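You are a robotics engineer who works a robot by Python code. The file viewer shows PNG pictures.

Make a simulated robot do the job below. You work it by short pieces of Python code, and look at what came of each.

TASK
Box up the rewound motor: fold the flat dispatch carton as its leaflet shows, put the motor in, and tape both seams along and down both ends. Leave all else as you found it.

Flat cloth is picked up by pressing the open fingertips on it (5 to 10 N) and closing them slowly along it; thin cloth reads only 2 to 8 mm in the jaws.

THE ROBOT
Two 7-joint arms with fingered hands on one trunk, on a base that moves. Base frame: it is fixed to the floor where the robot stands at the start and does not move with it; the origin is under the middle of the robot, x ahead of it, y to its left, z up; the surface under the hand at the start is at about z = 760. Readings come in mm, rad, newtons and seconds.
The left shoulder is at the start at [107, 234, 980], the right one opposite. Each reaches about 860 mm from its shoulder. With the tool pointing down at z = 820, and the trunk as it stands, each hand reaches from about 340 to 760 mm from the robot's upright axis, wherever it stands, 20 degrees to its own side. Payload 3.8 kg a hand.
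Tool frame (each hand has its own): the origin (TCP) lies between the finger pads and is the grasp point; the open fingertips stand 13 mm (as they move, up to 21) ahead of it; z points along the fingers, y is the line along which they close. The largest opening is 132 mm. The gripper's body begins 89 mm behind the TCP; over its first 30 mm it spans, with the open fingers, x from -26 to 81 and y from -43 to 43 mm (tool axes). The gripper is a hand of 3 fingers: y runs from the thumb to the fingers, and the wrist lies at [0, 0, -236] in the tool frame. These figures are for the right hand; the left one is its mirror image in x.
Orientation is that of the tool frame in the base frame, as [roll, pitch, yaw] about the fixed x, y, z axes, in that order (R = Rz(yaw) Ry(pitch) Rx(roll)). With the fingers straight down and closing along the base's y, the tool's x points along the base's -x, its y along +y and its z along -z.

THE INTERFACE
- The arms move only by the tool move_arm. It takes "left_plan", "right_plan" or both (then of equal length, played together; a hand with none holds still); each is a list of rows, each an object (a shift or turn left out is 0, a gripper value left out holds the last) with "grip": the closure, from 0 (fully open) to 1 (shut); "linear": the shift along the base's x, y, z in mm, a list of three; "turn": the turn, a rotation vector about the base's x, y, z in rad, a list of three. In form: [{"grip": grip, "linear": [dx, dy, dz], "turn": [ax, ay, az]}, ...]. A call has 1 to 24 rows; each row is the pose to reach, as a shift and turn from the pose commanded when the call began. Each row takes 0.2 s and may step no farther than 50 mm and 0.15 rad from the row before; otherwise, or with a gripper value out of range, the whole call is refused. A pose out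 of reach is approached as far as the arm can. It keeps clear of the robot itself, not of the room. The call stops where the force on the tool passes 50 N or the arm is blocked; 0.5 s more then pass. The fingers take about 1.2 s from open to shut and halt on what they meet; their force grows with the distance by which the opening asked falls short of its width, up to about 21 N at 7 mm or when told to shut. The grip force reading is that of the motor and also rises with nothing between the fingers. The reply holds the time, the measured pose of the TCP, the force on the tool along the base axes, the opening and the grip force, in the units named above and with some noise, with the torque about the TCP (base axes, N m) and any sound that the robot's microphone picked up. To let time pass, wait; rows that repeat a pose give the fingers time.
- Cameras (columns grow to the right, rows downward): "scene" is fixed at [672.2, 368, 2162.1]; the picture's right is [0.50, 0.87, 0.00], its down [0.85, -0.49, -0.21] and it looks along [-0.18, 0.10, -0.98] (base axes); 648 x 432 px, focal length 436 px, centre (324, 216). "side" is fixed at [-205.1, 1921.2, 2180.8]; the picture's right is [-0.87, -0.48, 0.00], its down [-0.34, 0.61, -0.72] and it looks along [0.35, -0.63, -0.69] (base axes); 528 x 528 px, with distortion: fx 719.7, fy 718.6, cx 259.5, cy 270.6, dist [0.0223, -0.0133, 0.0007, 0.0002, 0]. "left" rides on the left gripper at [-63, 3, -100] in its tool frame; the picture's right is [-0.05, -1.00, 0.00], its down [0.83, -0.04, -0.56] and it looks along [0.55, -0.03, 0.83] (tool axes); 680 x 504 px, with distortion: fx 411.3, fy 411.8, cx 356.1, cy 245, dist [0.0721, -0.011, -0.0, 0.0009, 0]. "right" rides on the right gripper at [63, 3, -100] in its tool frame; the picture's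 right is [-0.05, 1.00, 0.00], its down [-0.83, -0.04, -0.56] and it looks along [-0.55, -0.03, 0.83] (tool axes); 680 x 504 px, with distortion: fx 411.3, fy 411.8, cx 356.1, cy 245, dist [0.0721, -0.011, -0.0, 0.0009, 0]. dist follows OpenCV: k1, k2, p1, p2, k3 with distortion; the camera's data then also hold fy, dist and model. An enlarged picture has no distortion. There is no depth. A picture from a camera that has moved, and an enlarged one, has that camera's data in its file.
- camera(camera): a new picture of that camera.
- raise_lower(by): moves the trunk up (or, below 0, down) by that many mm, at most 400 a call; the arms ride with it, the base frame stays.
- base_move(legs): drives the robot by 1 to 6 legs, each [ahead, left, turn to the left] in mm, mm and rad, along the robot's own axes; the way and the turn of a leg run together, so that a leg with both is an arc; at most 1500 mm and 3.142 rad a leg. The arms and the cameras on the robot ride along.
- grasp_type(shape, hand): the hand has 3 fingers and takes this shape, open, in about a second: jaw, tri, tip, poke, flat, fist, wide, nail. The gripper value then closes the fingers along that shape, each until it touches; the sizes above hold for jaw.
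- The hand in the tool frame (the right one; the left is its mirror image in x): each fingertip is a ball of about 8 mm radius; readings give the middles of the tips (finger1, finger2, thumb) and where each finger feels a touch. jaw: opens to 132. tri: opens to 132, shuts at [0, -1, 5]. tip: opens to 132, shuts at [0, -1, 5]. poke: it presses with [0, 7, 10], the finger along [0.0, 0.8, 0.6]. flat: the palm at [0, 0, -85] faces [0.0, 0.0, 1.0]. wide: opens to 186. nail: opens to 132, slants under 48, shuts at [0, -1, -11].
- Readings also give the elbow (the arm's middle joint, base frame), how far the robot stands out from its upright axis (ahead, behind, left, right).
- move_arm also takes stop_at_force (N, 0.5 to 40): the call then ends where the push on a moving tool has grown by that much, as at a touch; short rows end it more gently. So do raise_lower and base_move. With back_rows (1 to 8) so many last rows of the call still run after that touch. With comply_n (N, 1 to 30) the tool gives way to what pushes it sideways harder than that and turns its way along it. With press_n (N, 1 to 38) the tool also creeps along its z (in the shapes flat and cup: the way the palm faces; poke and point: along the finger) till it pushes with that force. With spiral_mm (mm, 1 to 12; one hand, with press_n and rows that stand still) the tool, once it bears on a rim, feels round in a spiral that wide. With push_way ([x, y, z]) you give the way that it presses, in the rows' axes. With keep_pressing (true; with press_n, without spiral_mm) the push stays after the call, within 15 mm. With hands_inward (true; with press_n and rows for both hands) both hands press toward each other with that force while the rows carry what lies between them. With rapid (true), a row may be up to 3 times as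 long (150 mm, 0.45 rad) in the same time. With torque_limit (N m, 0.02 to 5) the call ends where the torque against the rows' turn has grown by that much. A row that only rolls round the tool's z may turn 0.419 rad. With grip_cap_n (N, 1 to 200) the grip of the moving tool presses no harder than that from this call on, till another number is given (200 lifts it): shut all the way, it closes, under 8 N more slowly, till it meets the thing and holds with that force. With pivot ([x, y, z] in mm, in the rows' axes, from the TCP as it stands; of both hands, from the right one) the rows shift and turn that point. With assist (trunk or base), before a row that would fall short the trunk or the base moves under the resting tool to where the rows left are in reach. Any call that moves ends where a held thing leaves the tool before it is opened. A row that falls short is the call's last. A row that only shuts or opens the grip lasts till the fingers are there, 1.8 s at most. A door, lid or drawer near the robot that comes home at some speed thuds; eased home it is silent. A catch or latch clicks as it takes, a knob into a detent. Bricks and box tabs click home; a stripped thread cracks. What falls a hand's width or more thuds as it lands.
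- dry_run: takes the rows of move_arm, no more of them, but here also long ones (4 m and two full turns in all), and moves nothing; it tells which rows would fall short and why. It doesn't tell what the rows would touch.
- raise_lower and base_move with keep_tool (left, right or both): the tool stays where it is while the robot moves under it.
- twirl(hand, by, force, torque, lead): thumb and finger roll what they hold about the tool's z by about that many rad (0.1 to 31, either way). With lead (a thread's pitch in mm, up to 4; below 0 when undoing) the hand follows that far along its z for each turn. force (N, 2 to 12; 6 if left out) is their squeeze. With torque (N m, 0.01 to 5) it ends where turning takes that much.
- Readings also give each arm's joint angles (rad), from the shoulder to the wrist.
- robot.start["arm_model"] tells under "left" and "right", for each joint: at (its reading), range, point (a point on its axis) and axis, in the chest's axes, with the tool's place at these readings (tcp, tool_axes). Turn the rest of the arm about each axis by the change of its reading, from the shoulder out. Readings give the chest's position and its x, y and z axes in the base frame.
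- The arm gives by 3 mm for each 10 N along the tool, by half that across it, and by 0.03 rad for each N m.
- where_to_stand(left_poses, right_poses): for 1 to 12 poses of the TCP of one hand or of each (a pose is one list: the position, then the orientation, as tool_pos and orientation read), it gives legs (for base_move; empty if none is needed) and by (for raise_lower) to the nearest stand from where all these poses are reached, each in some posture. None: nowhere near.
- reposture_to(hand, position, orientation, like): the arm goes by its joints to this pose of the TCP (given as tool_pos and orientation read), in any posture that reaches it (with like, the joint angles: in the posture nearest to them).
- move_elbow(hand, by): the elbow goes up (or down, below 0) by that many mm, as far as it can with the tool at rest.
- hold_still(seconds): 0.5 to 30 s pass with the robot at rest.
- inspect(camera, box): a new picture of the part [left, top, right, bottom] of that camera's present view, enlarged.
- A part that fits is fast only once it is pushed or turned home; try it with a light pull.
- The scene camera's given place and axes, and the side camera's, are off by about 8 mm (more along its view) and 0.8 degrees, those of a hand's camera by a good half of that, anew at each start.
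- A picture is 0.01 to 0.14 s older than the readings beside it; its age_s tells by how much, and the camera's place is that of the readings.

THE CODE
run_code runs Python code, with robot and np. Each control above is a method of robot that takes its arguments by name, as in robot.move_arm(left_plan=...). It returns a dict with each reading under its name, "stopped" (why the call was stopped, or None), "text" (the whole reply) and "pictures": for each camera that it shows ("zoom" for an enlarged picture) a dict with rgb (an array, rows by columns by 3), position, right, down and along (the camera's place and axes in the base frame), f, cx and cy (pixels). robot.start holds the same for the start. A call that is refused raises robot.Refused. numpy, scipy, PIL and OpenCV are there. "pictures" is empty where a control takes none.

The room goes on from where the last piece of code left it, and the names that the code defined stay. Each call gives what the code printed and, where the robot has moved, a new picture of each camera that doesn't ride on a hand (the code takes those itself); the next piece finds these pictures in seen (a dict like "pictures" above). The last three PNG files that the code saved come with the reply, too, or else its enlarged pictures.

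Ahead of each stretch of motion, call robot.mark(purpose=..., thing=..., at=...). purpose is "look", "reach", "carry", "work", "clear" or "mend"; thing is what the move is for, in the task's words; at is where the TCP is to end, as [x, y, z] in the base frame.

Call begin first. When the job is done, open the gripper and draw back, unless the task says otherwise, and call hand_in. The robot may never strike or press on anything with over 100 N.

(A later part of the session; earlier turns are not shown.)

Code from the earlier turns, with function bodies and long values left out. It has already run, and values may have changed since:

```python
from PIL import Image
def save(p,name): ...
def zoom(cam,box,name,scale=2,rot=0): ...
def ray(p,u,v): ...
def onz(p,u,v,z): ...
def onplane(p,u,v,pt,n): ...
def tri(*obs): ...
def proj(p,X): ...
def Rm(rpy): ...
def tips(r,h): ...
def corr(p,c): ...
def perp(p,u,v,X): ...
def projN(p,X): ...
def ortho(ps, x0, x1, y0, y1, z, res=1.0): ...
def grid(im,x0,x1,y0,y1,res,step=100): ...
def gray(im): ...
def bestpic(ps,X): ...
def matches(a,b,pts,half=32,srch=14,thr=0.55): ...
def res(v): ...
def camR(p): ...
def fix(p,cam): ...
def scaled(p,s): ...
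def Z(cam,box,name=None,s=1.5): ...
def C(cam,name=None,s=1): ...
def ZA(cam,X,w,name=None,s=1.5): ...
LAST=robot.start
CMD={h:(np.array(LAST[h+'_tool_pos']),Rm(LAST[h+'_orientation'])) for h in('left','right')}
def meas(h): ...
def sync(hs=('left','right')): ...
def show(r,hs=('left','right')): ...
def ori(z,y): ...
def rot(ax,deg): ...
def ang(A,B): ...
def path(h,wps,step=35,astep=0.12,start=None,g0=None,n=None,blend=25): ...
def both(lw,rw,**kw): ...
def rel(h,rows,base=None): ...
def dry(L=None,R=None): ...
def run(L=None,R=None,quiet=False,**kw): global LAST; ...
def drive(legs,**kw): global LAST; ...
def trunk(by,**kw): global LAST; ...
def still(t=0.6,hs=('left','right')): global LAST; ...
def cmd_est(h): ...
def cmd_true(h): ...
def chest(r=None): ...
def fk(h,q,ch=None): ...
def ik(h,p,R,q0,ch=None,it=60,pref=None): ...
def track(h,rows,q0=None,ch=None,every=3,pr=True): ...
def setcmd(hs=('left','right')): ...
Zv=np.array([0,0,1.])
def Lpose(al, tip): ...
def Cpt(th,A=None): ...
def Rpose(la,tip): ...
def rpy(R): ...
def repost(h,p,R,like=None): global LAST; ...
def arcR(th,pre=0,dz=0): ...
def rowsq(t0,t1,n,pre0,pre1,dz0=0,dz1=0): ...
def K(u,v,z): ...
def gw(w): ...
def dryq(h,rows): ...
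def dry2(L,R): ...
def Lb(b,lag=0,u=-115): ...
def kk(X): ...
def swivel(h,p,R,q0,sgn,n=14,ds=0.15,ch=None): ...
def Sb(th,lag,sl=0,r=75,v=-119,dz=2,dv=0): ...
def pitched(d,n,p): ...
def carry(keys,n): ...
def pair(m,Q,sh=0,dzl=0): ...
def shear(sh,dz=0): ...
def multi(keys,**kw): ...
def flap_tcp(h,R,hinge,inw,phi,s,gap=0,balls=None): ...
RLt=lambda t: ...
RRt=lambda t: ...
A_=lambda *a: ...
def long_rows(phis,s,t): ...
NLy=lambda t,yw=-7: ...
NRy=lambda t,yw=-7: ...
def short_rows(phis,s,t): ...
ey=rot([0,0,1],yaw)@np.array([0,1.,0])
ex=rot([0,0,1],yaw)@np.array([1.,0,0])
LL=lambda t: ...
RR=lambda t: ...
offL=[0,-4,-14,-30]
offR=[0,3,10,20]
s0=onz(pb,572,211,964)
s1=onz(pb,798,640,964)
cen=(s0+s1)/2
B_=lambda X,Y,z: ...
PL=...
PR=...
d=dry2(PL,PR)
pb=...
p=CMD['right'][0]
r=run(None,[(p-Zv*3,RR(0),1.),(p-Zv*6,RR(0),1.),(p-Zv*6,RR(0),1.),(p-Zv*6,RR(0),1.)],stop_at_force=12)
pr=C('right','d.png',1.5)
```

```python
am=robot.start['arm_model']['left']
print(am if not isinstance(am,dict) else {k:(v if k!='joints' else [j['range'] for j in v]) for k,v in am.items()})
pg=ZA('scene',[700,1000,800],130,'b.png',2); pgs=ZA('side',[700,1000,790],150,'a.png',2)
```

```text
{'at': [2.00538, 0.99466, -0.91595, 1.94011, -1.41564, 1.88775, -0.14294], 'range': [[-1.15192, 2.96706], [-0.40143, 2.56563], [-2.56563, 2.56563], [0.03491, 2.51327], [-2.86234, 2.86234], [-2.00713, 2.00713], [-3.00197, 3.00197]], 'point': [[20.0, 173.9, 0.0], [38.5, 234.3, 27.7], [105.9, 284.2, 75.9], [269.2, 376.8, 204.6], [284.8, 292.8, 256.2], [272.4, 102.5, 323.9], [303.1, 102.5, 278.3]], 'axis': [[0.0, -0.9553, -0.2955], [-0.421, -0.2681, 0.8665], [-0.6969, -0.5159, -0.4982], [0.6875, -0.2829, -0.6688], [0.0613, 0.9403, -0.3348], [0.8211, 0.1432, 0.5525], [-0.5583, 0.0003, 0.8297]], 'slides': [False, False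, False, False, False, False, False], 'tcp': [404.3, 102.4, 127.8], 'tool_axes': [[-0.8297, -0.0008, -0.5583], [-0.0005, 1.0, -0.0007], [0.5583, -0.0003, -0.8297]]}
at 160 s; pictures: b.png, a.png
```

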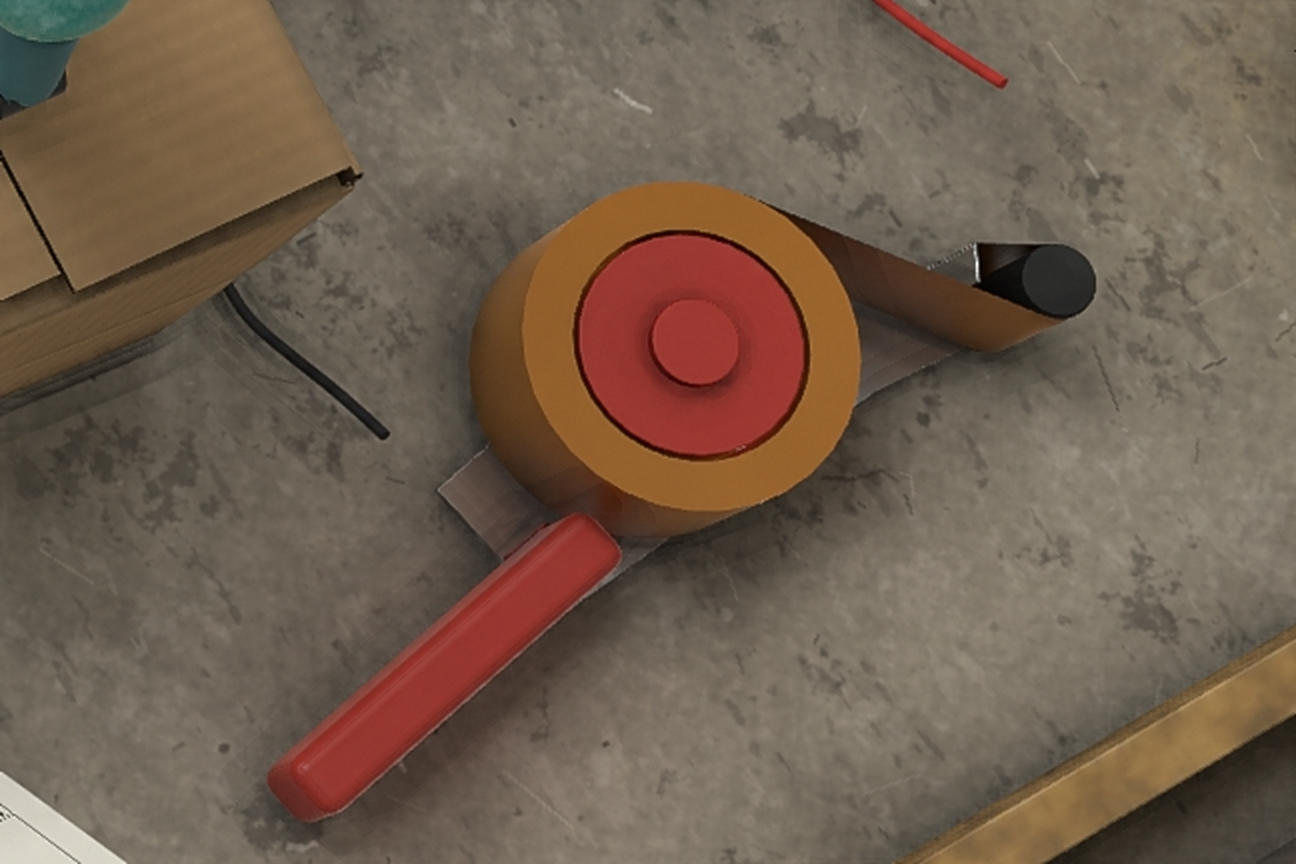

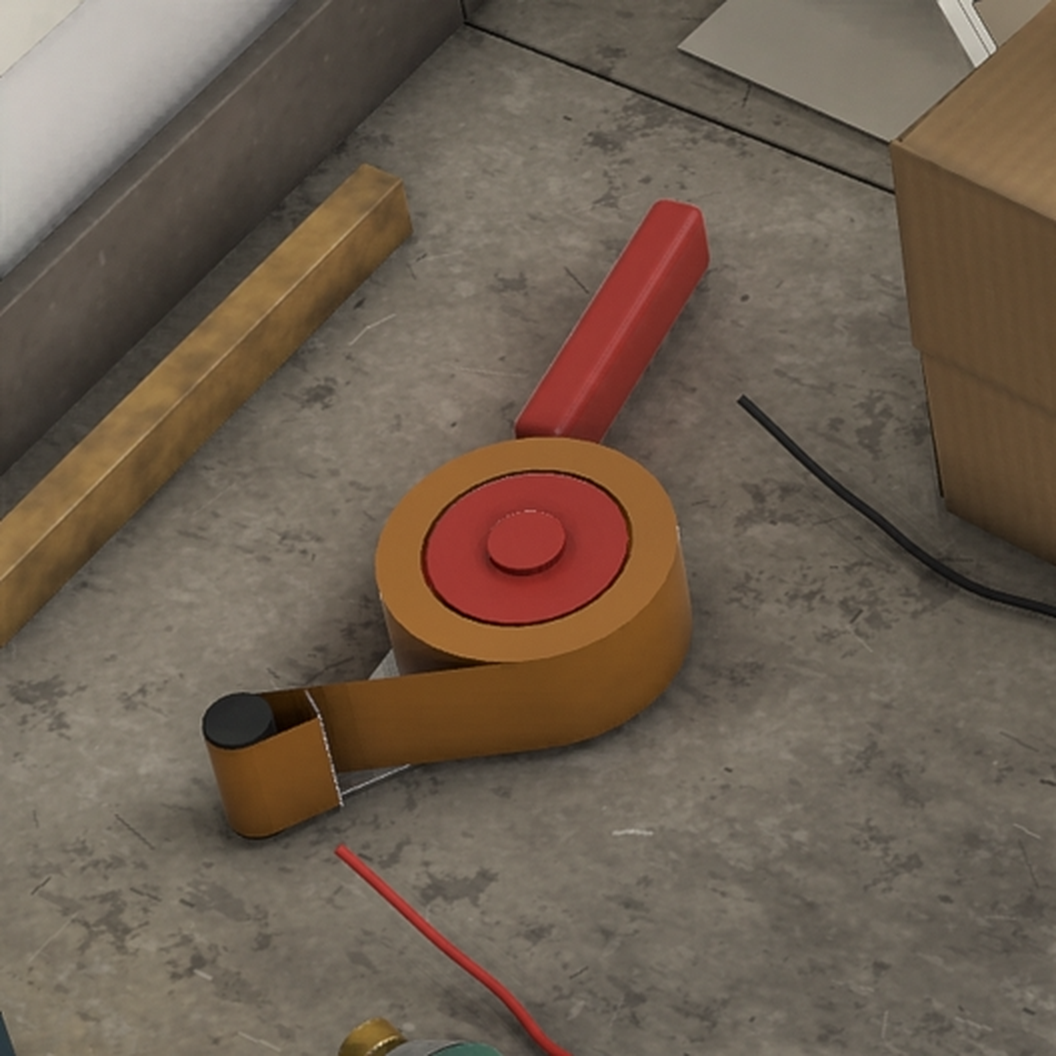

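```python
print('roll',tri((pg,692,346),(pgs,528,549)),'roller',tri((pg,1059,281),(pgs,238,719)),'blade',tri((pg,976,244),(pgs,318,718)))
print('handle corners',[onz(pg,*uv,802).round(1) for uv in [(585,514),(622,553),(335,814),(297,772)]])
print('roll rim',[np.linalg.norm(onz(pg,*uv,814)[:2]-onz(pg,692,346,814)[:2]).round(1) for uv in [(524,346),(860,352),(690,182),(700,511)]])
def gunR(alpha,ex_,ey_,gam=11,lead=1):
    a=np.radians(alpha); b=np.cos(a)*Zv-np.sin(a)*ex_; d=-np.cos(a)*ex_-np.sin(a)*Zv
    y=(-d*np.cos(np.radians(gam))-b*np.sin(np.radians(gam)))*lead
    return 119.5*b-23*d, ori(-ey_,y)
def tape_keys(c,ex_,ey_,top,lead=1,gam=11):
    K=[]
    for X,z,al in [(-165,top-45,35),(-143,top-50,35),(-143,top,30),(-131,top+12,22),(0,top+12,10),(131,top+12,-15),(143,top,-20),(143,top-50,-20),(143,top-50,3)]:
        o,R=gunR(al,ex_,ey_,gam,lead); K.append((np.array([c[0],c[1],0])+ex_*X+Zv*z+o,R,0.3))
    return K
c0,A0=chest(); print(c0, LAST['robot x, y, heading'])
def ch_at(x,y,hd,dz=0):
    bx,by,bh=LAST['robot x, y, heading']; Rz=rot([0,0,1],hd-np.degrees(bh))
    return (np.array([x,y,0])+Rz@(c0-np.array([bx,by,0]))+Zv*dz, Rz@A0)
gb=np.array([-0.5,-0.866,0]); gd=np.array([-0.866,0.5,0]); roll=np.array([680.8,1021.4,788])
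for lead in (1,-1):
  for S in [(60,690,0),(70,720,-10)]:
    ch=ch_at(*S); print('lead',lead,S)
    Rg=ori(-Zv,(-gd*np.cos(np.radians(11))-gb*np.sin(np.radians(11)))*lead)
    q=np.array([1.5,0.7,-1.1,1.2,-1.5,1.6,-0.6-1.9*(lead==1)+1.2*(lead==-1)])
    K=tape_keys([452,818],ex,ey,954.5,lead)
    for p,R,g_ in [(roll+Zv*80,Rg,0),(roll,Rg,0)]: 
        q,e,ea,pts=ik('left',p,R,q,ch,it=40); print('  pick',q.round(2),round(e),round(ea,2))
    rows=path('left',[(K[0][0]+A_(80,120,60),K[0][1],0.3)]+K[:1],start=(roll+Zv*120,Rg),g0=0.3)
    for p,R,g_ in rows: q,e,ea,pts=ik('left',p,R,q,ch,it=16)
    for p,R,g_ in K:
        q,e,ea,pts=ik('left',p,R,q,ch,it=40); print('  ',p.round(),q.round(2).tolist(),round(e),round(ea,2),'elb',pts[3].round())
```

```text
roll (array([ 681. , 1021.7,  813.6]), [0.3, 0.3]) roller (array([ 720.7, 1136. ,  816.1]), [0.1, 0.1]) blade (array([ 697.8, 1120.9,  813.9]), [0.0, 0.0])
handle corners [array([710.5, 966.4, 802. ]), array([726.8, 969.7, 802. ]), array([752.1, 843.8, 802. ]), array([735.2, 840.6, 802. ])]
roll rim [np.float64(53.9), np.float64(53.8), np.float64(54.3), np.float64(53.6)]
[ -16.5  735.7 1175.3] [-5.4, 734.5, 0.005]
lead 1 (60, 690, 0)
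  pick [ 1.5  0.8 -1.3  0.7 -1.6  1.4 -3. ] 0 0.27
  pick [ 1.4  0.6 -1.3  0.5 -1.6  1.3 -3. ] 0 0.4
   [ 238.  839. 1021.] [-0.14, 0.35, 0.37, 2.39, -0.98, 1.66, -2.98] 0 0.0 elb [  -2. 1055.  880.]
   [ 260.  836. 1016.] [-0.08, 0.35, 0.35, 2.33, -1.02, 1.66, -2.98] 0 0.0 elb [  19. 1055.  876.]
   [ 270.  836. 1069.] [0.03, 0.45, 0.39, 2.4, -0.94, 1.54, -2.73] 0 0.0 elb [  58. 1084.  885.]
   [ 298.  833. 1086.] [0.13, 0.53, 0.34, 2.34, -0.93, 1.47, -2.57] 0 0.0 elb [  92. 1103.  896.]
   [ 454.  818. 1088.] [0.54, 0.6, 0.09, 1.84, -0.99, 1.44, -2.51] 0 0.0 elb [ 223. 1101.  936.]
   [ 635.  800. 1076.] [1.1, 0.57, -0.19, 0.86, -0.95, 1.59, -2.5] 0 0.0 elb [ 361. 1041. 1043.]
   [ 657.  798. 1059.] [1.22, 0.54, -0.28, 0.59, -0.91, 1.65, -2.56] 0 0.0 elb [ 381. 1020. 1071.]
   [ 657.  798. 1009.] [1.29, 0.47, -0.35, 0.27, -0.91, 1.75, -2.78] 0 0.0 elb [ 393.  991. 1084.]
   [ 611.  803. 1025.] [0.97, 0.56, -0.2, 0.96, -0.94, 1.56, -2.87] 0 0.0 elb [ 335. 1052. 1008.]
lead 1 (70, 720, -10)
  pick [ 1.3  1.1 -1.2  1.2 -1.6  1.4 -3. ] 0 0.0
  pick [ 1.2  1.  -1.3  1.1 -1.6  1.2 -3. ] 0 0.05
   [ 238.  839. 1021.] [-0.33, 0.15, 0.51, 2.49, -1.03, 1.71, -2.98] 14 0.06 elb [  -3. 1041.  884.]
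   [ 260.  836. 1016.] [-0.27, 0.18, 0.48, 2.49, -1.06, 1.68, -2.98] 0 0.01 elb [  18. 1049.  878.]
   [ 270.  836. 1069.] [-0.19, 0.36, 0.52, 2.49, -0.96, 1.49, -2.74] 26 0.08 elb [  56. 1099.  888.]
   [ 298.  833. 1086.] [-0.09, 0.47, 0.48, 2.49, -0.95, 1.39, -2.56] 12 0.03 elb [  97. 1125.  895.]
   [ 454.  818. 1088.] [0.32, 0.62, 0.26, 2.06, -1.02, 1.35, -2.43] 0 0.0 elb [ 240. 1127.  920.]
   [ 635.  800. 1076.] [0.82, 0.68, -0.02, 1.25, -0.97, 1.45, -2.34] 0 0.0 elb [ 373. 1084.  997.]
   [ 657.  798. 1059.] [0.88, 0.68, -0.09, 1.1, -0.93, 1.47, -2.36] 0 0.0 elb [ 387. 1075. 1010.]
   [ 657.  798. 1009.] [0.86, 0.65, -0.13, 1.0, -0.93, 1.49, -2.48] 0 0.0 elb [ 382. 1068.  998.]
   [ 611.  803. 1025.] [0.69, 0.64, 0.0, 1.31, -1.0, 1.45, -2.72] 0 0.0 elb [ 345. 1086.  966.]
lead -1 (60, 690, 0)
  pick [ 1.4  0.8 -1.3  0.7 -1.6  1.4 -0.1] 0 0.0
  pick [ 1.4  0.6 -1.3  0.5 -1.5  1.3 -0.2] 0 0.0
   [ 238.  839. 1021.] [0.37, 1.77, -0.98, 2.41, 0.16, 0.89, -1.33] 0 0.0 elb [ 120. 1252. 1215.]
   [ 260.  836. 1016.] [0.38, 1.7, -0.93, 2.35, 0.12, 0.89, -1.23] 0 0.0 elb [ 126. 1253. 1195.]
   [ 270.  836. 1069.] [0.38, 1.83, -0.79, 2.42, 0.25, 0.91, -1.09] 0 0.0 elb [ 121. 1247. 1239.]
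   [ 298.  833. 1086.] [0.43, 1.78, -0.7, 2.36, 0.23, 0.9, -0.81] 0 0.0 elb [ 128. 1249. 1226.]
   [ 454.  818. 1088.] [0.87, 1.35, -0.84, 1.86, -0.07, 0.98, -0.15] 0 0.0 elb [ 231. 1218. 1134.]
   [ 635.  800. 1076.] [1.31, 0.85, -1.09, 0.88, -0.12, 1.39, 0.32] 0 0.0 elb [ 366. 1087. 1119.]
   [ 657.  798. 1059.] [1.36, 0.71, -1.12, 0.6, -0.13, 1.53, 0.37] 0 0.0 elb [ 385. 1045. 1114.]
   [ 657.  798. 1009.] [1.35, 0.55, -1.14, 0.28, -0.14, 1.69, 0.27] 0 0.0 elb [ 394.  998. 1092.]
   [ 611.  803. 1025.] [1.18, 0.86, -1.04, 0.97, -0.17, 1.35, -0.06] 0 0.0 elb [ 348. 1102. 1089.]
lead -1 (70, 720, -10)
  pick [ 1.3  1.1 -1.2  1.2 -1.6  1.4  0.2] 0 0.0
  pick [ 1.2  1.  -1.3  1.1 -1.6  1.2  0.1] 0 0.0
   [ 238.  839. 1021.] [0.5, 1.9, -1.4, 2.49, 0.35, 0.84, -1.75] 37 0.08 elb [ 212. 1260. 1252.]
   [ 260.  836. 1016.] [0.46, 1.86, -1.29, 2.49, 0.37, 0.82, -1.68] 12 0.03 elb [ 218. 1261. 1238.]
   [ 270.  836. 1069.] [0.44, 2.05, -1.12, 2.49, 0.48, 0.9, -1.51] 50 0.11 elb [ 202. 1247. 1297.]
   [ 298.  833. 1086.] [0.4, 2.04, -0.94, 2.49, 0.53, 0.9, -1.27] 27 0.06 elb [ 206. 1245. 1299.]
   [ 454.  818. 1088.] [0.65, 1.6, -0.77, 2.07, 0.17, 0.85, -0.4] 0 0.0 elb [ 270. 1249. 1181.]
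   [ 635.  800. 1076.] [1.12, 1.15, -1.03, 1.27, -0.03, 1.16, 0.27] 0 0.0 elb [ 388. 1154. 1128.]
   [ 657.  798. 1059.] [1.16, 1.07, -1.06, 1.11, -0.04, 1.23, 0.34] 0 0.0 elb [ 403. 1131. 1118.]
   [ 657.  798. 1009.] [1.1, 0.99, -1.07, 1.01, -0.06, 1.28, 0.26] 0 0.0 elb [ 404. 1117. 1092.]
   [ 611.  803. 1025.] [0.97, 1.13, -0.94, 1.33, -0.1, 1.13, -0.1] 0 0.0 elb [ 371. 1163. 1095.]
at 160 s; pictures: none, as the robot has not moved
```

```python
pb=ZA('scene',[150,760,1020],200,'b.png',2); pa=ZA('side',[120,780,1000],260,'a.png',2)
from PIL import ImageDraw
def overlay(p,name,pts,col='red'):
    im=Image.open(name).convert('RGB'); d=ImageDraw.Draw(im)
    for X in pts:
        u,v=proj(p,np.array(X,float))[:2]; d.ellipse([u-3,v-3,u+3,v+3],fill=col)
    im.save(name)
bx,by=-5.4,734.5
pts=[(bx+a*np.cos(t),by+b*np.sin(t),1030) for a,b in[(150,190)] for t in np.linspace(-1.57,1.57,13)]
overlay(pb,'b.png',pts); overlay(pa,'a.png',pts)
```

```text
at 160 s; pictures: b.png, a.png
```

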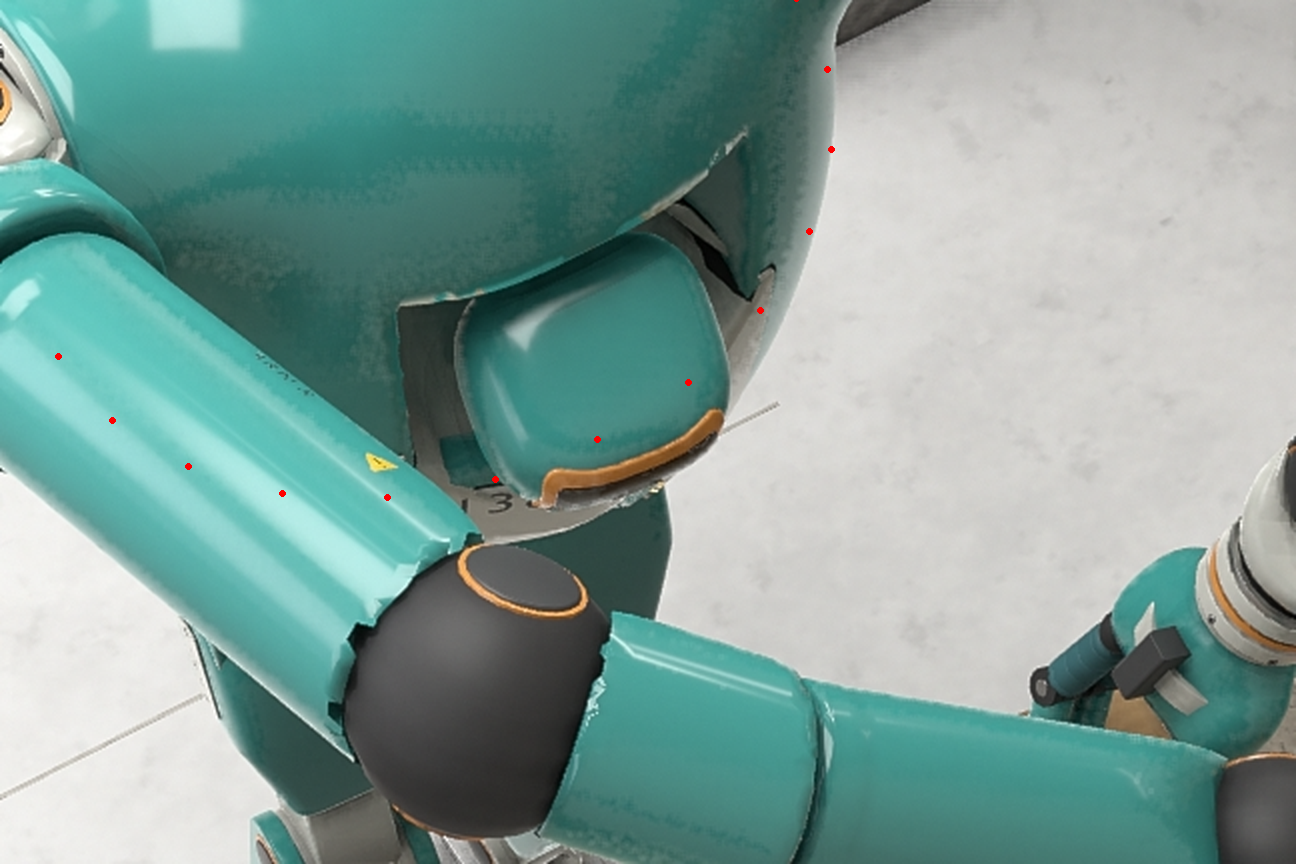

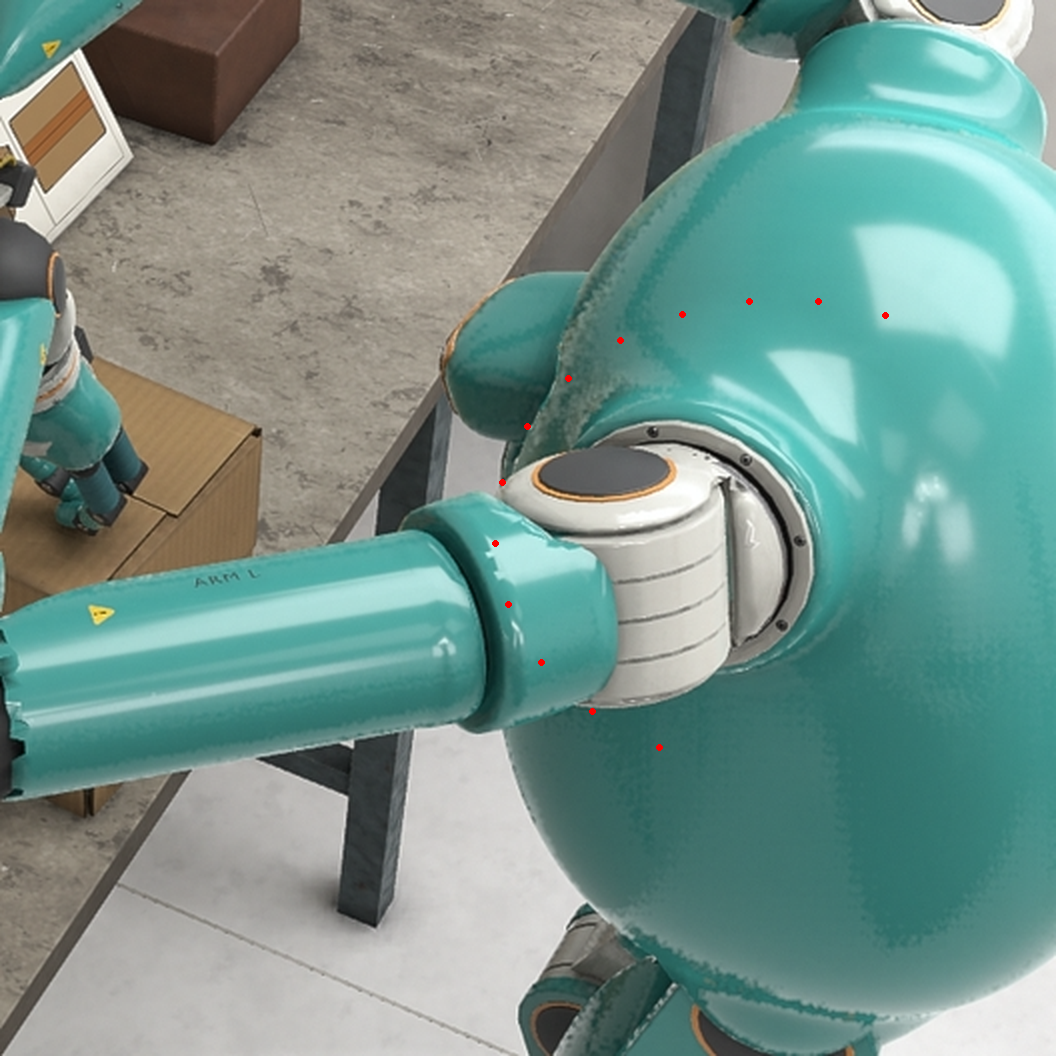

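```python
p=CMD['right'][0]
r=run(None,[(p+ey*3,RR(0),1.),(p+ey*6,RR(0),1.),(p+ey*6,RR(0),1.)],press_n=13,keep_pressing=True)
GAM=5
Rg=ori(-Zv,gd*np.cos(np.radians(GAM))+gb*np.sin(np.radians(GAM)))
roll=np.array([681,1021.7,794.])
pre=np.array([681-80,1021.7+70,905.])
PL=path('left',[((372,858,990),LL(20),1),((400,930,1015),LL(14),0.8),((520,1060,990),Rg,0.2),(pre,Rg,0)],step=32)
print(len(PL),dryq('left',PL))
robot.mark(purpose="reach",thing="tape gun",at=[681,1021.7,794])
r=run(PL,None); show(r,('right',))
```

```text
t 160.8 stopped: None
  right [488.4 814.1 965.3] z [0.0, 0.0, -1.0] y [-1.0, 0.09, -0.0] F [-2.7, -4.8, 13.7] T [-0.12, 0.01, 0.0] w 0.0 gf 21.1 
      q [2.103, 0.302, -1.869, 1.126, -0.97, 1.213, 1.168] elb [329.9, 575.6, 1287.8]
  > right_still pressing with: 13
  > right joints allow a turn about the tool's z of: [2.269, -4.189]
13 every row is in reach
t 164.4 stopped: None
  left [ 600.4 1091.9  904.1] z [-0.0, -0.01, -1.0] y [-0.91, 0.42, -0.0] F [1.0, -0.2, 0.2] T [0.03, 0.02, -0.01] w 131.3 gf 0.0 
      q [1.48, 0.922, -1.262, 0.864, -1.536, 1.475, -0.194] elb [306.4, 1135.4, 1169.1]
  > right_still pressing with: 13
  > left joints allow a turn about the tool's z of: [2.793, -3.142]
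t 164.4 stopped: None
  right [488.7 816.4 965.2] z [0.01, 0.01, -1.0] y [-1.0, 0.09, -0.0] F [-1.6, -3.0, 13.9] T [-0.13, -0.01, -0.01] w 0.0 gf 20.8 
      q [2.11, 0.304, -1.866, 1.129, -0.972, 1.211, 1.171] elb [331.0, 576.6, 1287.3]
  > right_still pressing with: 13
  > left joints allow a turn about the tool's z of: [2.793, -3.142]
at 164 s; pictures: scene, side
```

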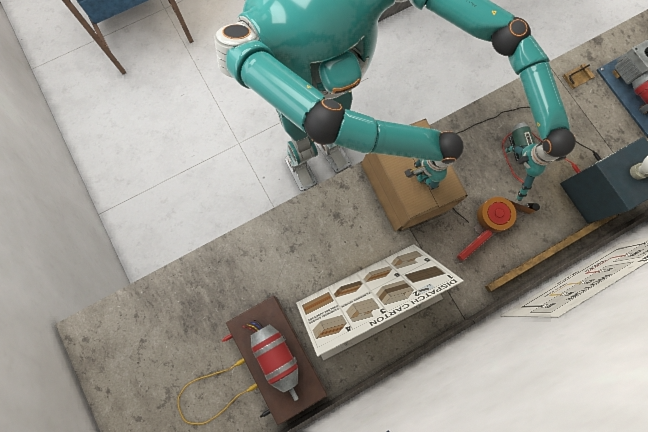

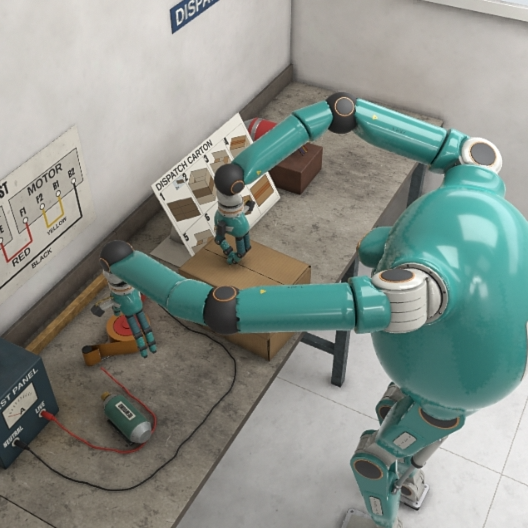

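```python
pb=ZA('scene',[445,800,950],230,'b.png',2); pa=ZA('side',[445,800,900],210,'a.png',2); pr=C('right','d.png',1.5)
print(tips(LAST,'right').round(1))
```

```text
[[488.  804.8 962.3]
 [488.9 829.2 961.8]
 [489.9 816.3 964.2]]
at 164 s; pictures: b.png, a.png, d.png
```

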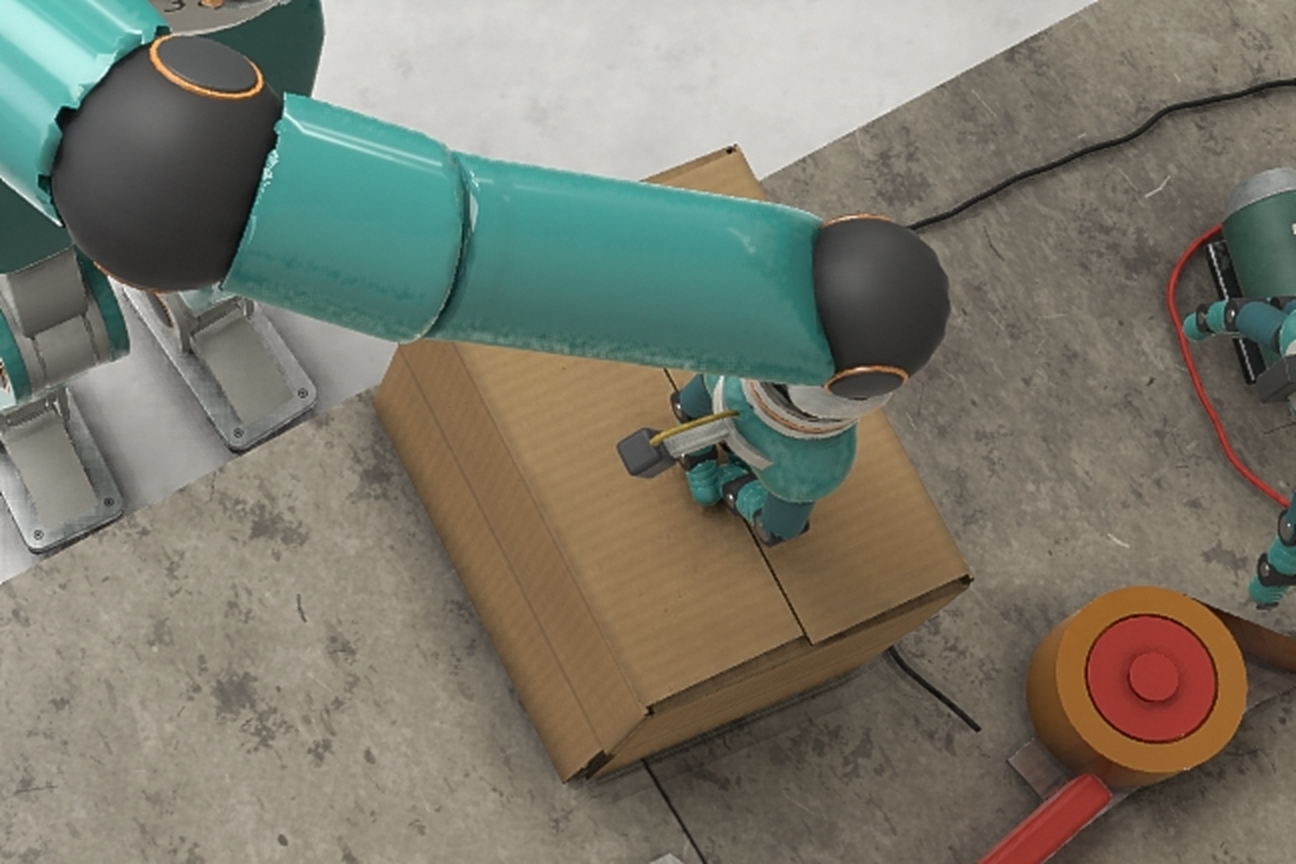

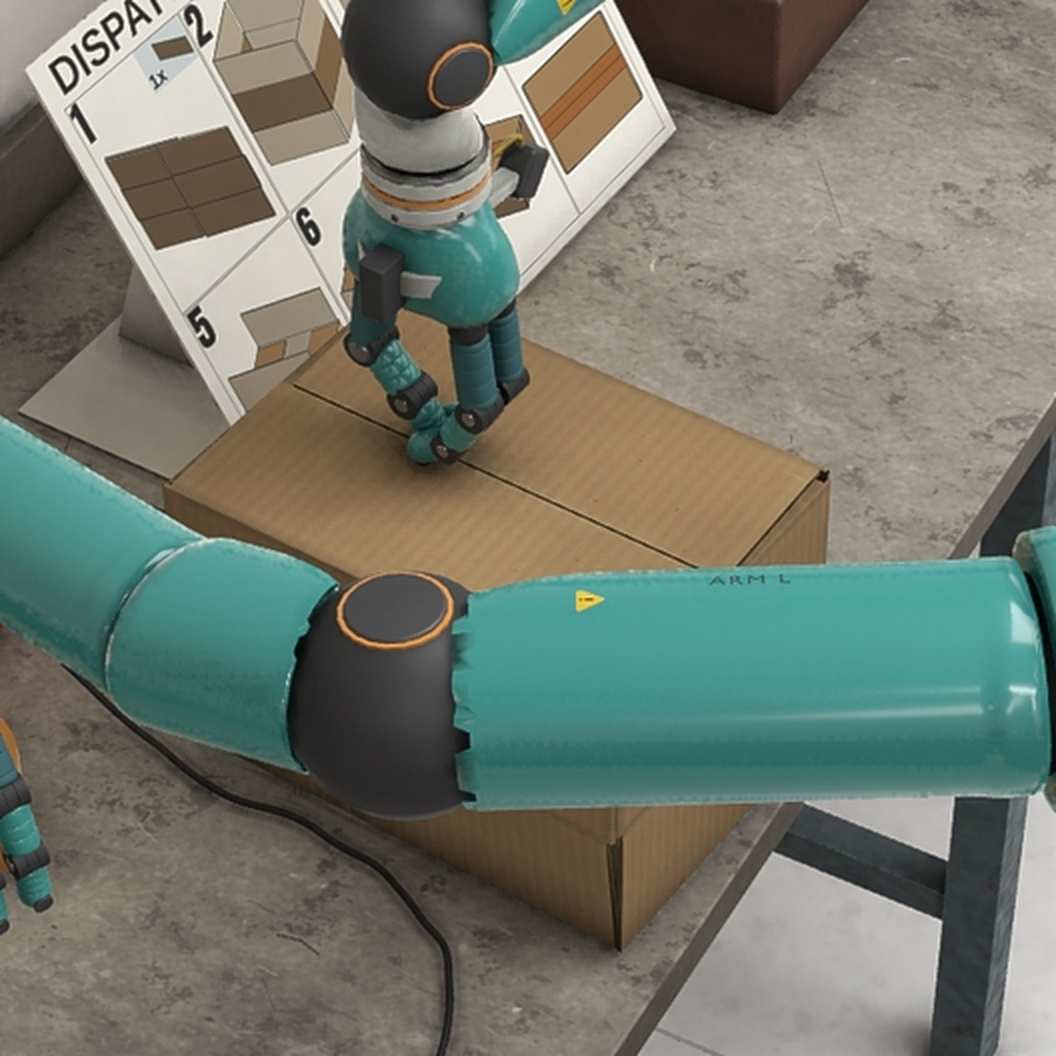

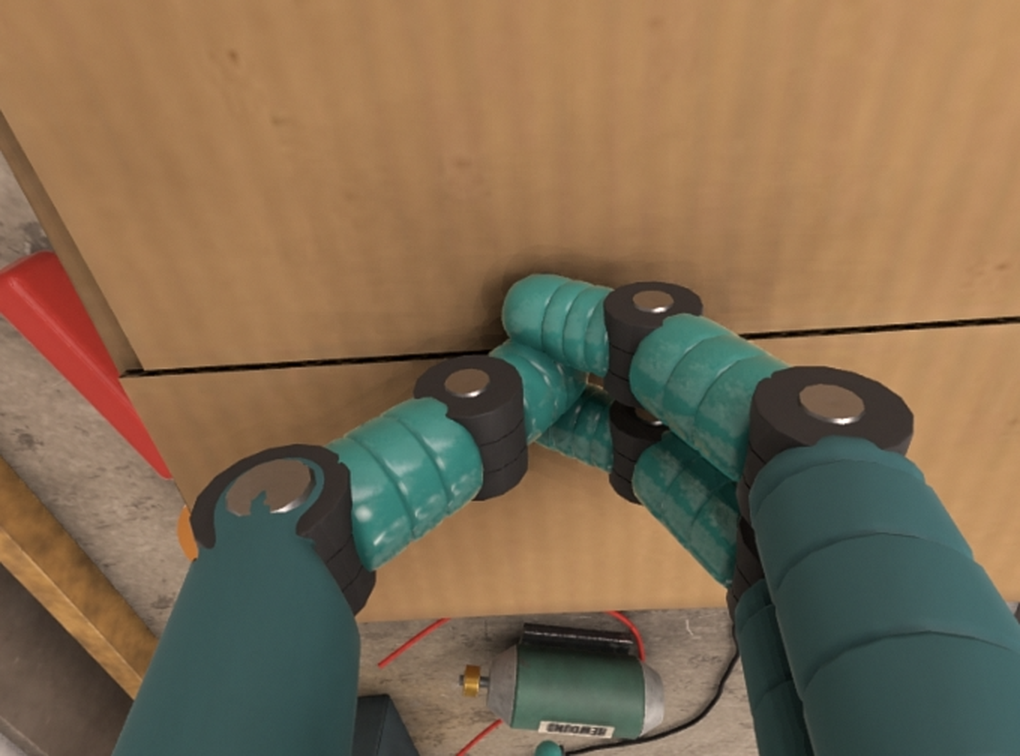

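```python
robot.mark(purpose="reach",thing="tape gun",at=[681,1021.7,794])
r=drive([[80,-70,0]],keep_tool='right')
pb=ZA('scene',[560,900,900],260,'b.png',2); pl=C('left','c.png',1.5); pr=C('right','d.png',1.5)
```

```text
t 167.3 stopped: None
  left [ 681.8 1022.1  903.6] z [-0.0, -0.01, -1.0] y [-0.91, 0.42, -0.0] F [0.7, 0.5, -0.3] T [-0.02, -0.01, 0.01] w 131.3 gf 0.1 
      q [1.482, 0.918, -1.262, 0.859, -1.536, 1.475, -0.194] elb [388.1, 1067.3, 1166.8]
  right [488.7 816.6 965.2] z [0.0, 0.01, -1.0] y [-1.0, 0.09, -0.0] F [-0.3, -2.4, 12.6] T [-0.12, -0.02, -0.02] w 0.0 gf 21.0 
      q [2.203, 0.182, -1.826, 1.243, -0.958, 1.157, 1.401] elb [390.9, 549.8, 1302.8]
  > right_still pressing with: 13
  base [76.1, 665.0, 0.004] chest [67.0, 666.5, 1174.3]
at 167 s; pictures: scene, side, b.png, c.png, d.png
```

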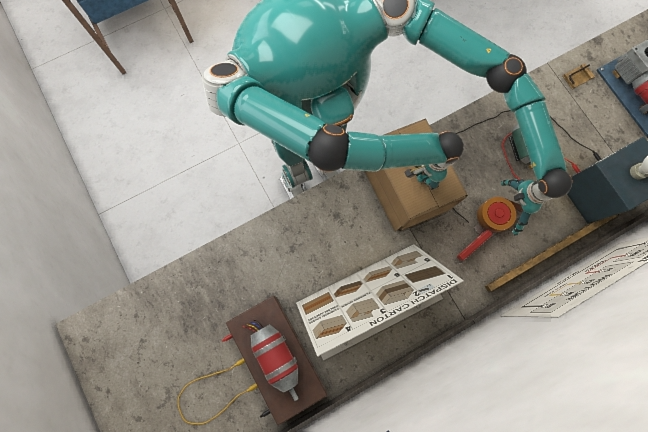

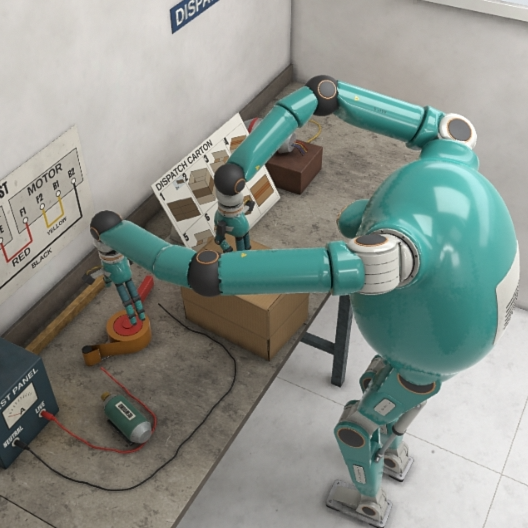

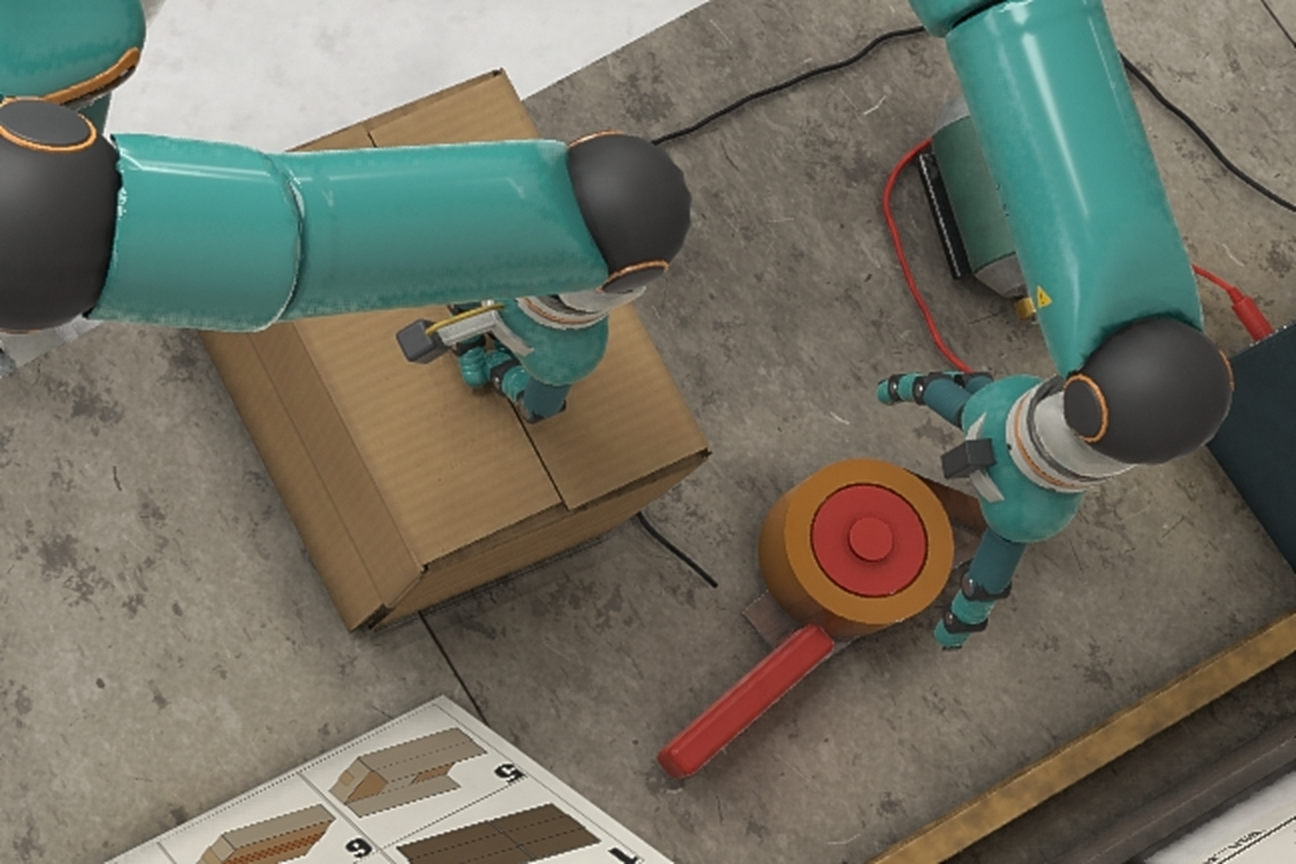

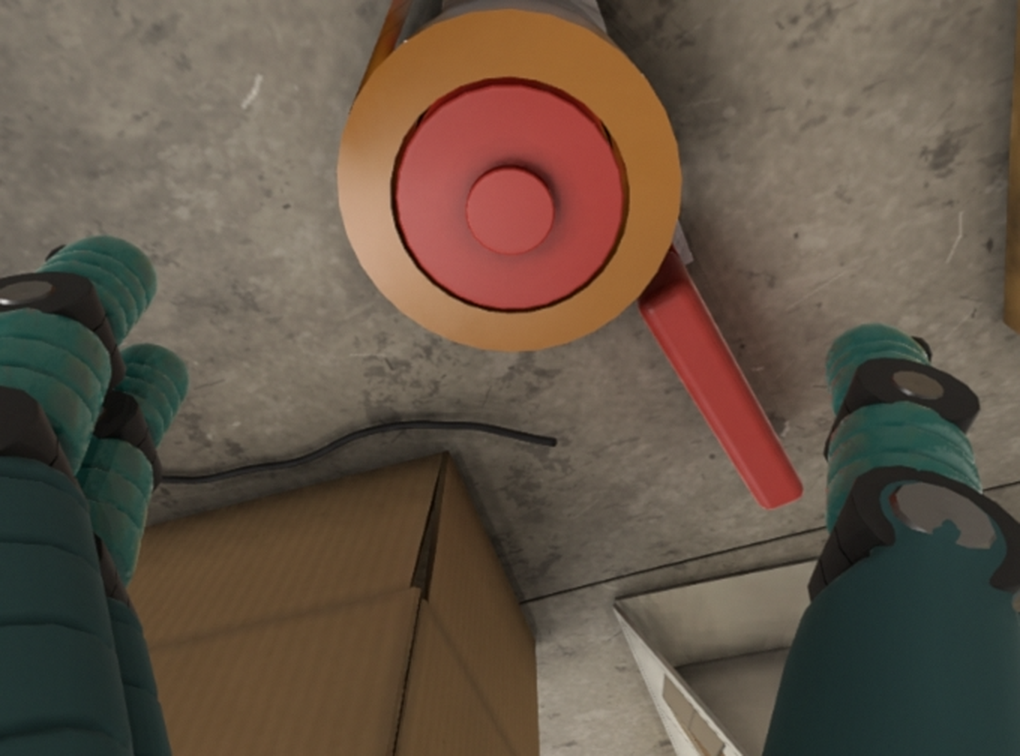

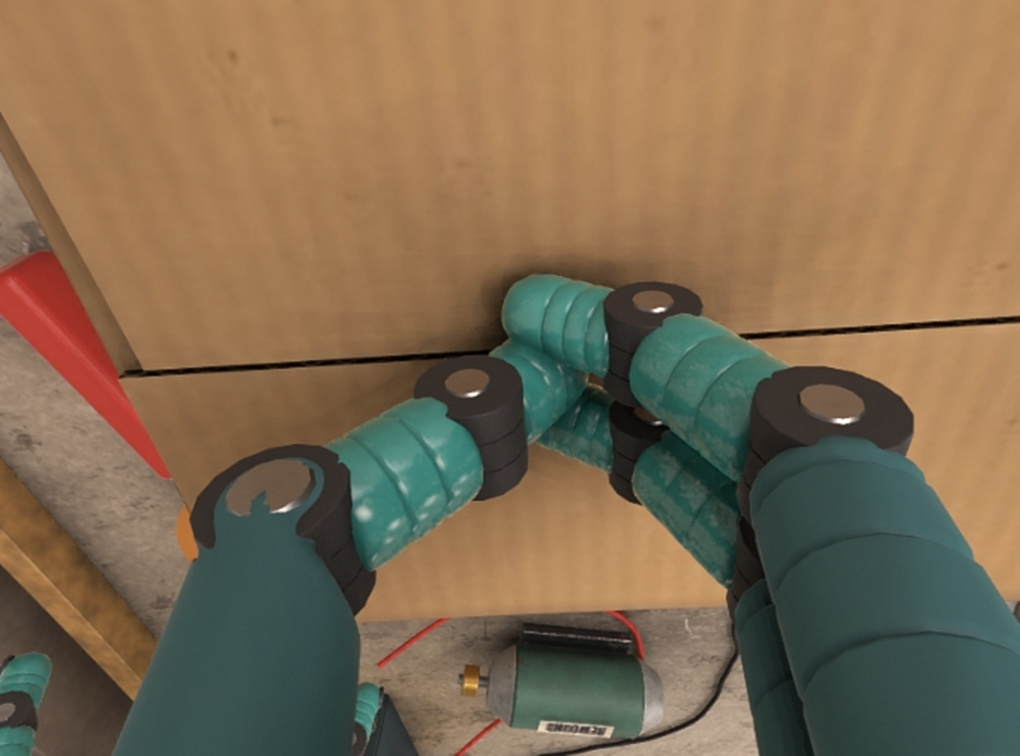

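```python
print('hub',onz(pl,510,210,818).round(1),'rim',[onz(pl,*uv,814).round(1) for uv in[(338,175),(682,185),(512,351),(505,9)]])
LROT=LAST['left_joint angles']
CMD['left']=cmd_est('left') if False else meas('left')
PL=path('left',[((681,1021.7,850),Rg,0),((681,1021.7,794),Rg,0)],step=22)
print(dryq('left',PL))
r=run(PL,None,quiet=True); print(r['left_force'],r['left_tool_pos'],r['stopped'])
if not r['stopped'] and np.linalg.norm(r['left_force'])<4:
    p=CMD['left'][0]
    r=run([(p,Rg,0.12),(p,Rg,0.2),(p,Rg,0.3),(p,Rg,0.45),(p,Rg,0.45)],None)
pl=C('left','c.png',1.5); pa=ZA('side',[700,1000,820],150,'a.png',2)
print(tips(r,'left').round(1))
```

```text
hub [ 682.9 1019.1  818. ] rim [array([ 637.2, 1047.7,  814. ]), array([ 735.4, 1004.6,  814. ]), array([661.6, 967.9, 814. ]), array([ 702.7, 1068.5,  814. ])]
every row is in reach
[0.4, 0.2, 0.5] [680.8, 1022.1, 794.5] None
t 170.9 stopped: None
  left [ 681.1 1021.9  794.6] z [-0.0, 0.0, -1.0] y [-0.91, 0.42, 0.0] F [1.1, -0.5, 0.1] T [0.04, 0.06, 0.0] w 102.3 gf 21.1 
      q [1.347, 0.771, -1.286, 0.675, -1.569, 1.3, -0.274] elb [394.7, 1038.7, 1111.2]
  > left_mean force: [0.45, -0.13, 0.14]
  > left_touch: [[-9.5, 52.8, 6.5], [11.0, 52.8, 5.8], [1.6, -52.0, 4.3]]
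  > right_mean force: [-0.93, -2.23, 12.96]
  > right_still pressing with: 13
  > left joints allow a turn about the tool's z of: [2.618, -3.142]
[[ 633.  1057.7  788.7]
 [ 622.8 1035.5  788.9]
 [ 733.6  996.7  789.9]]
at 171 s; pictures: scene, side, c.png, a.png
```

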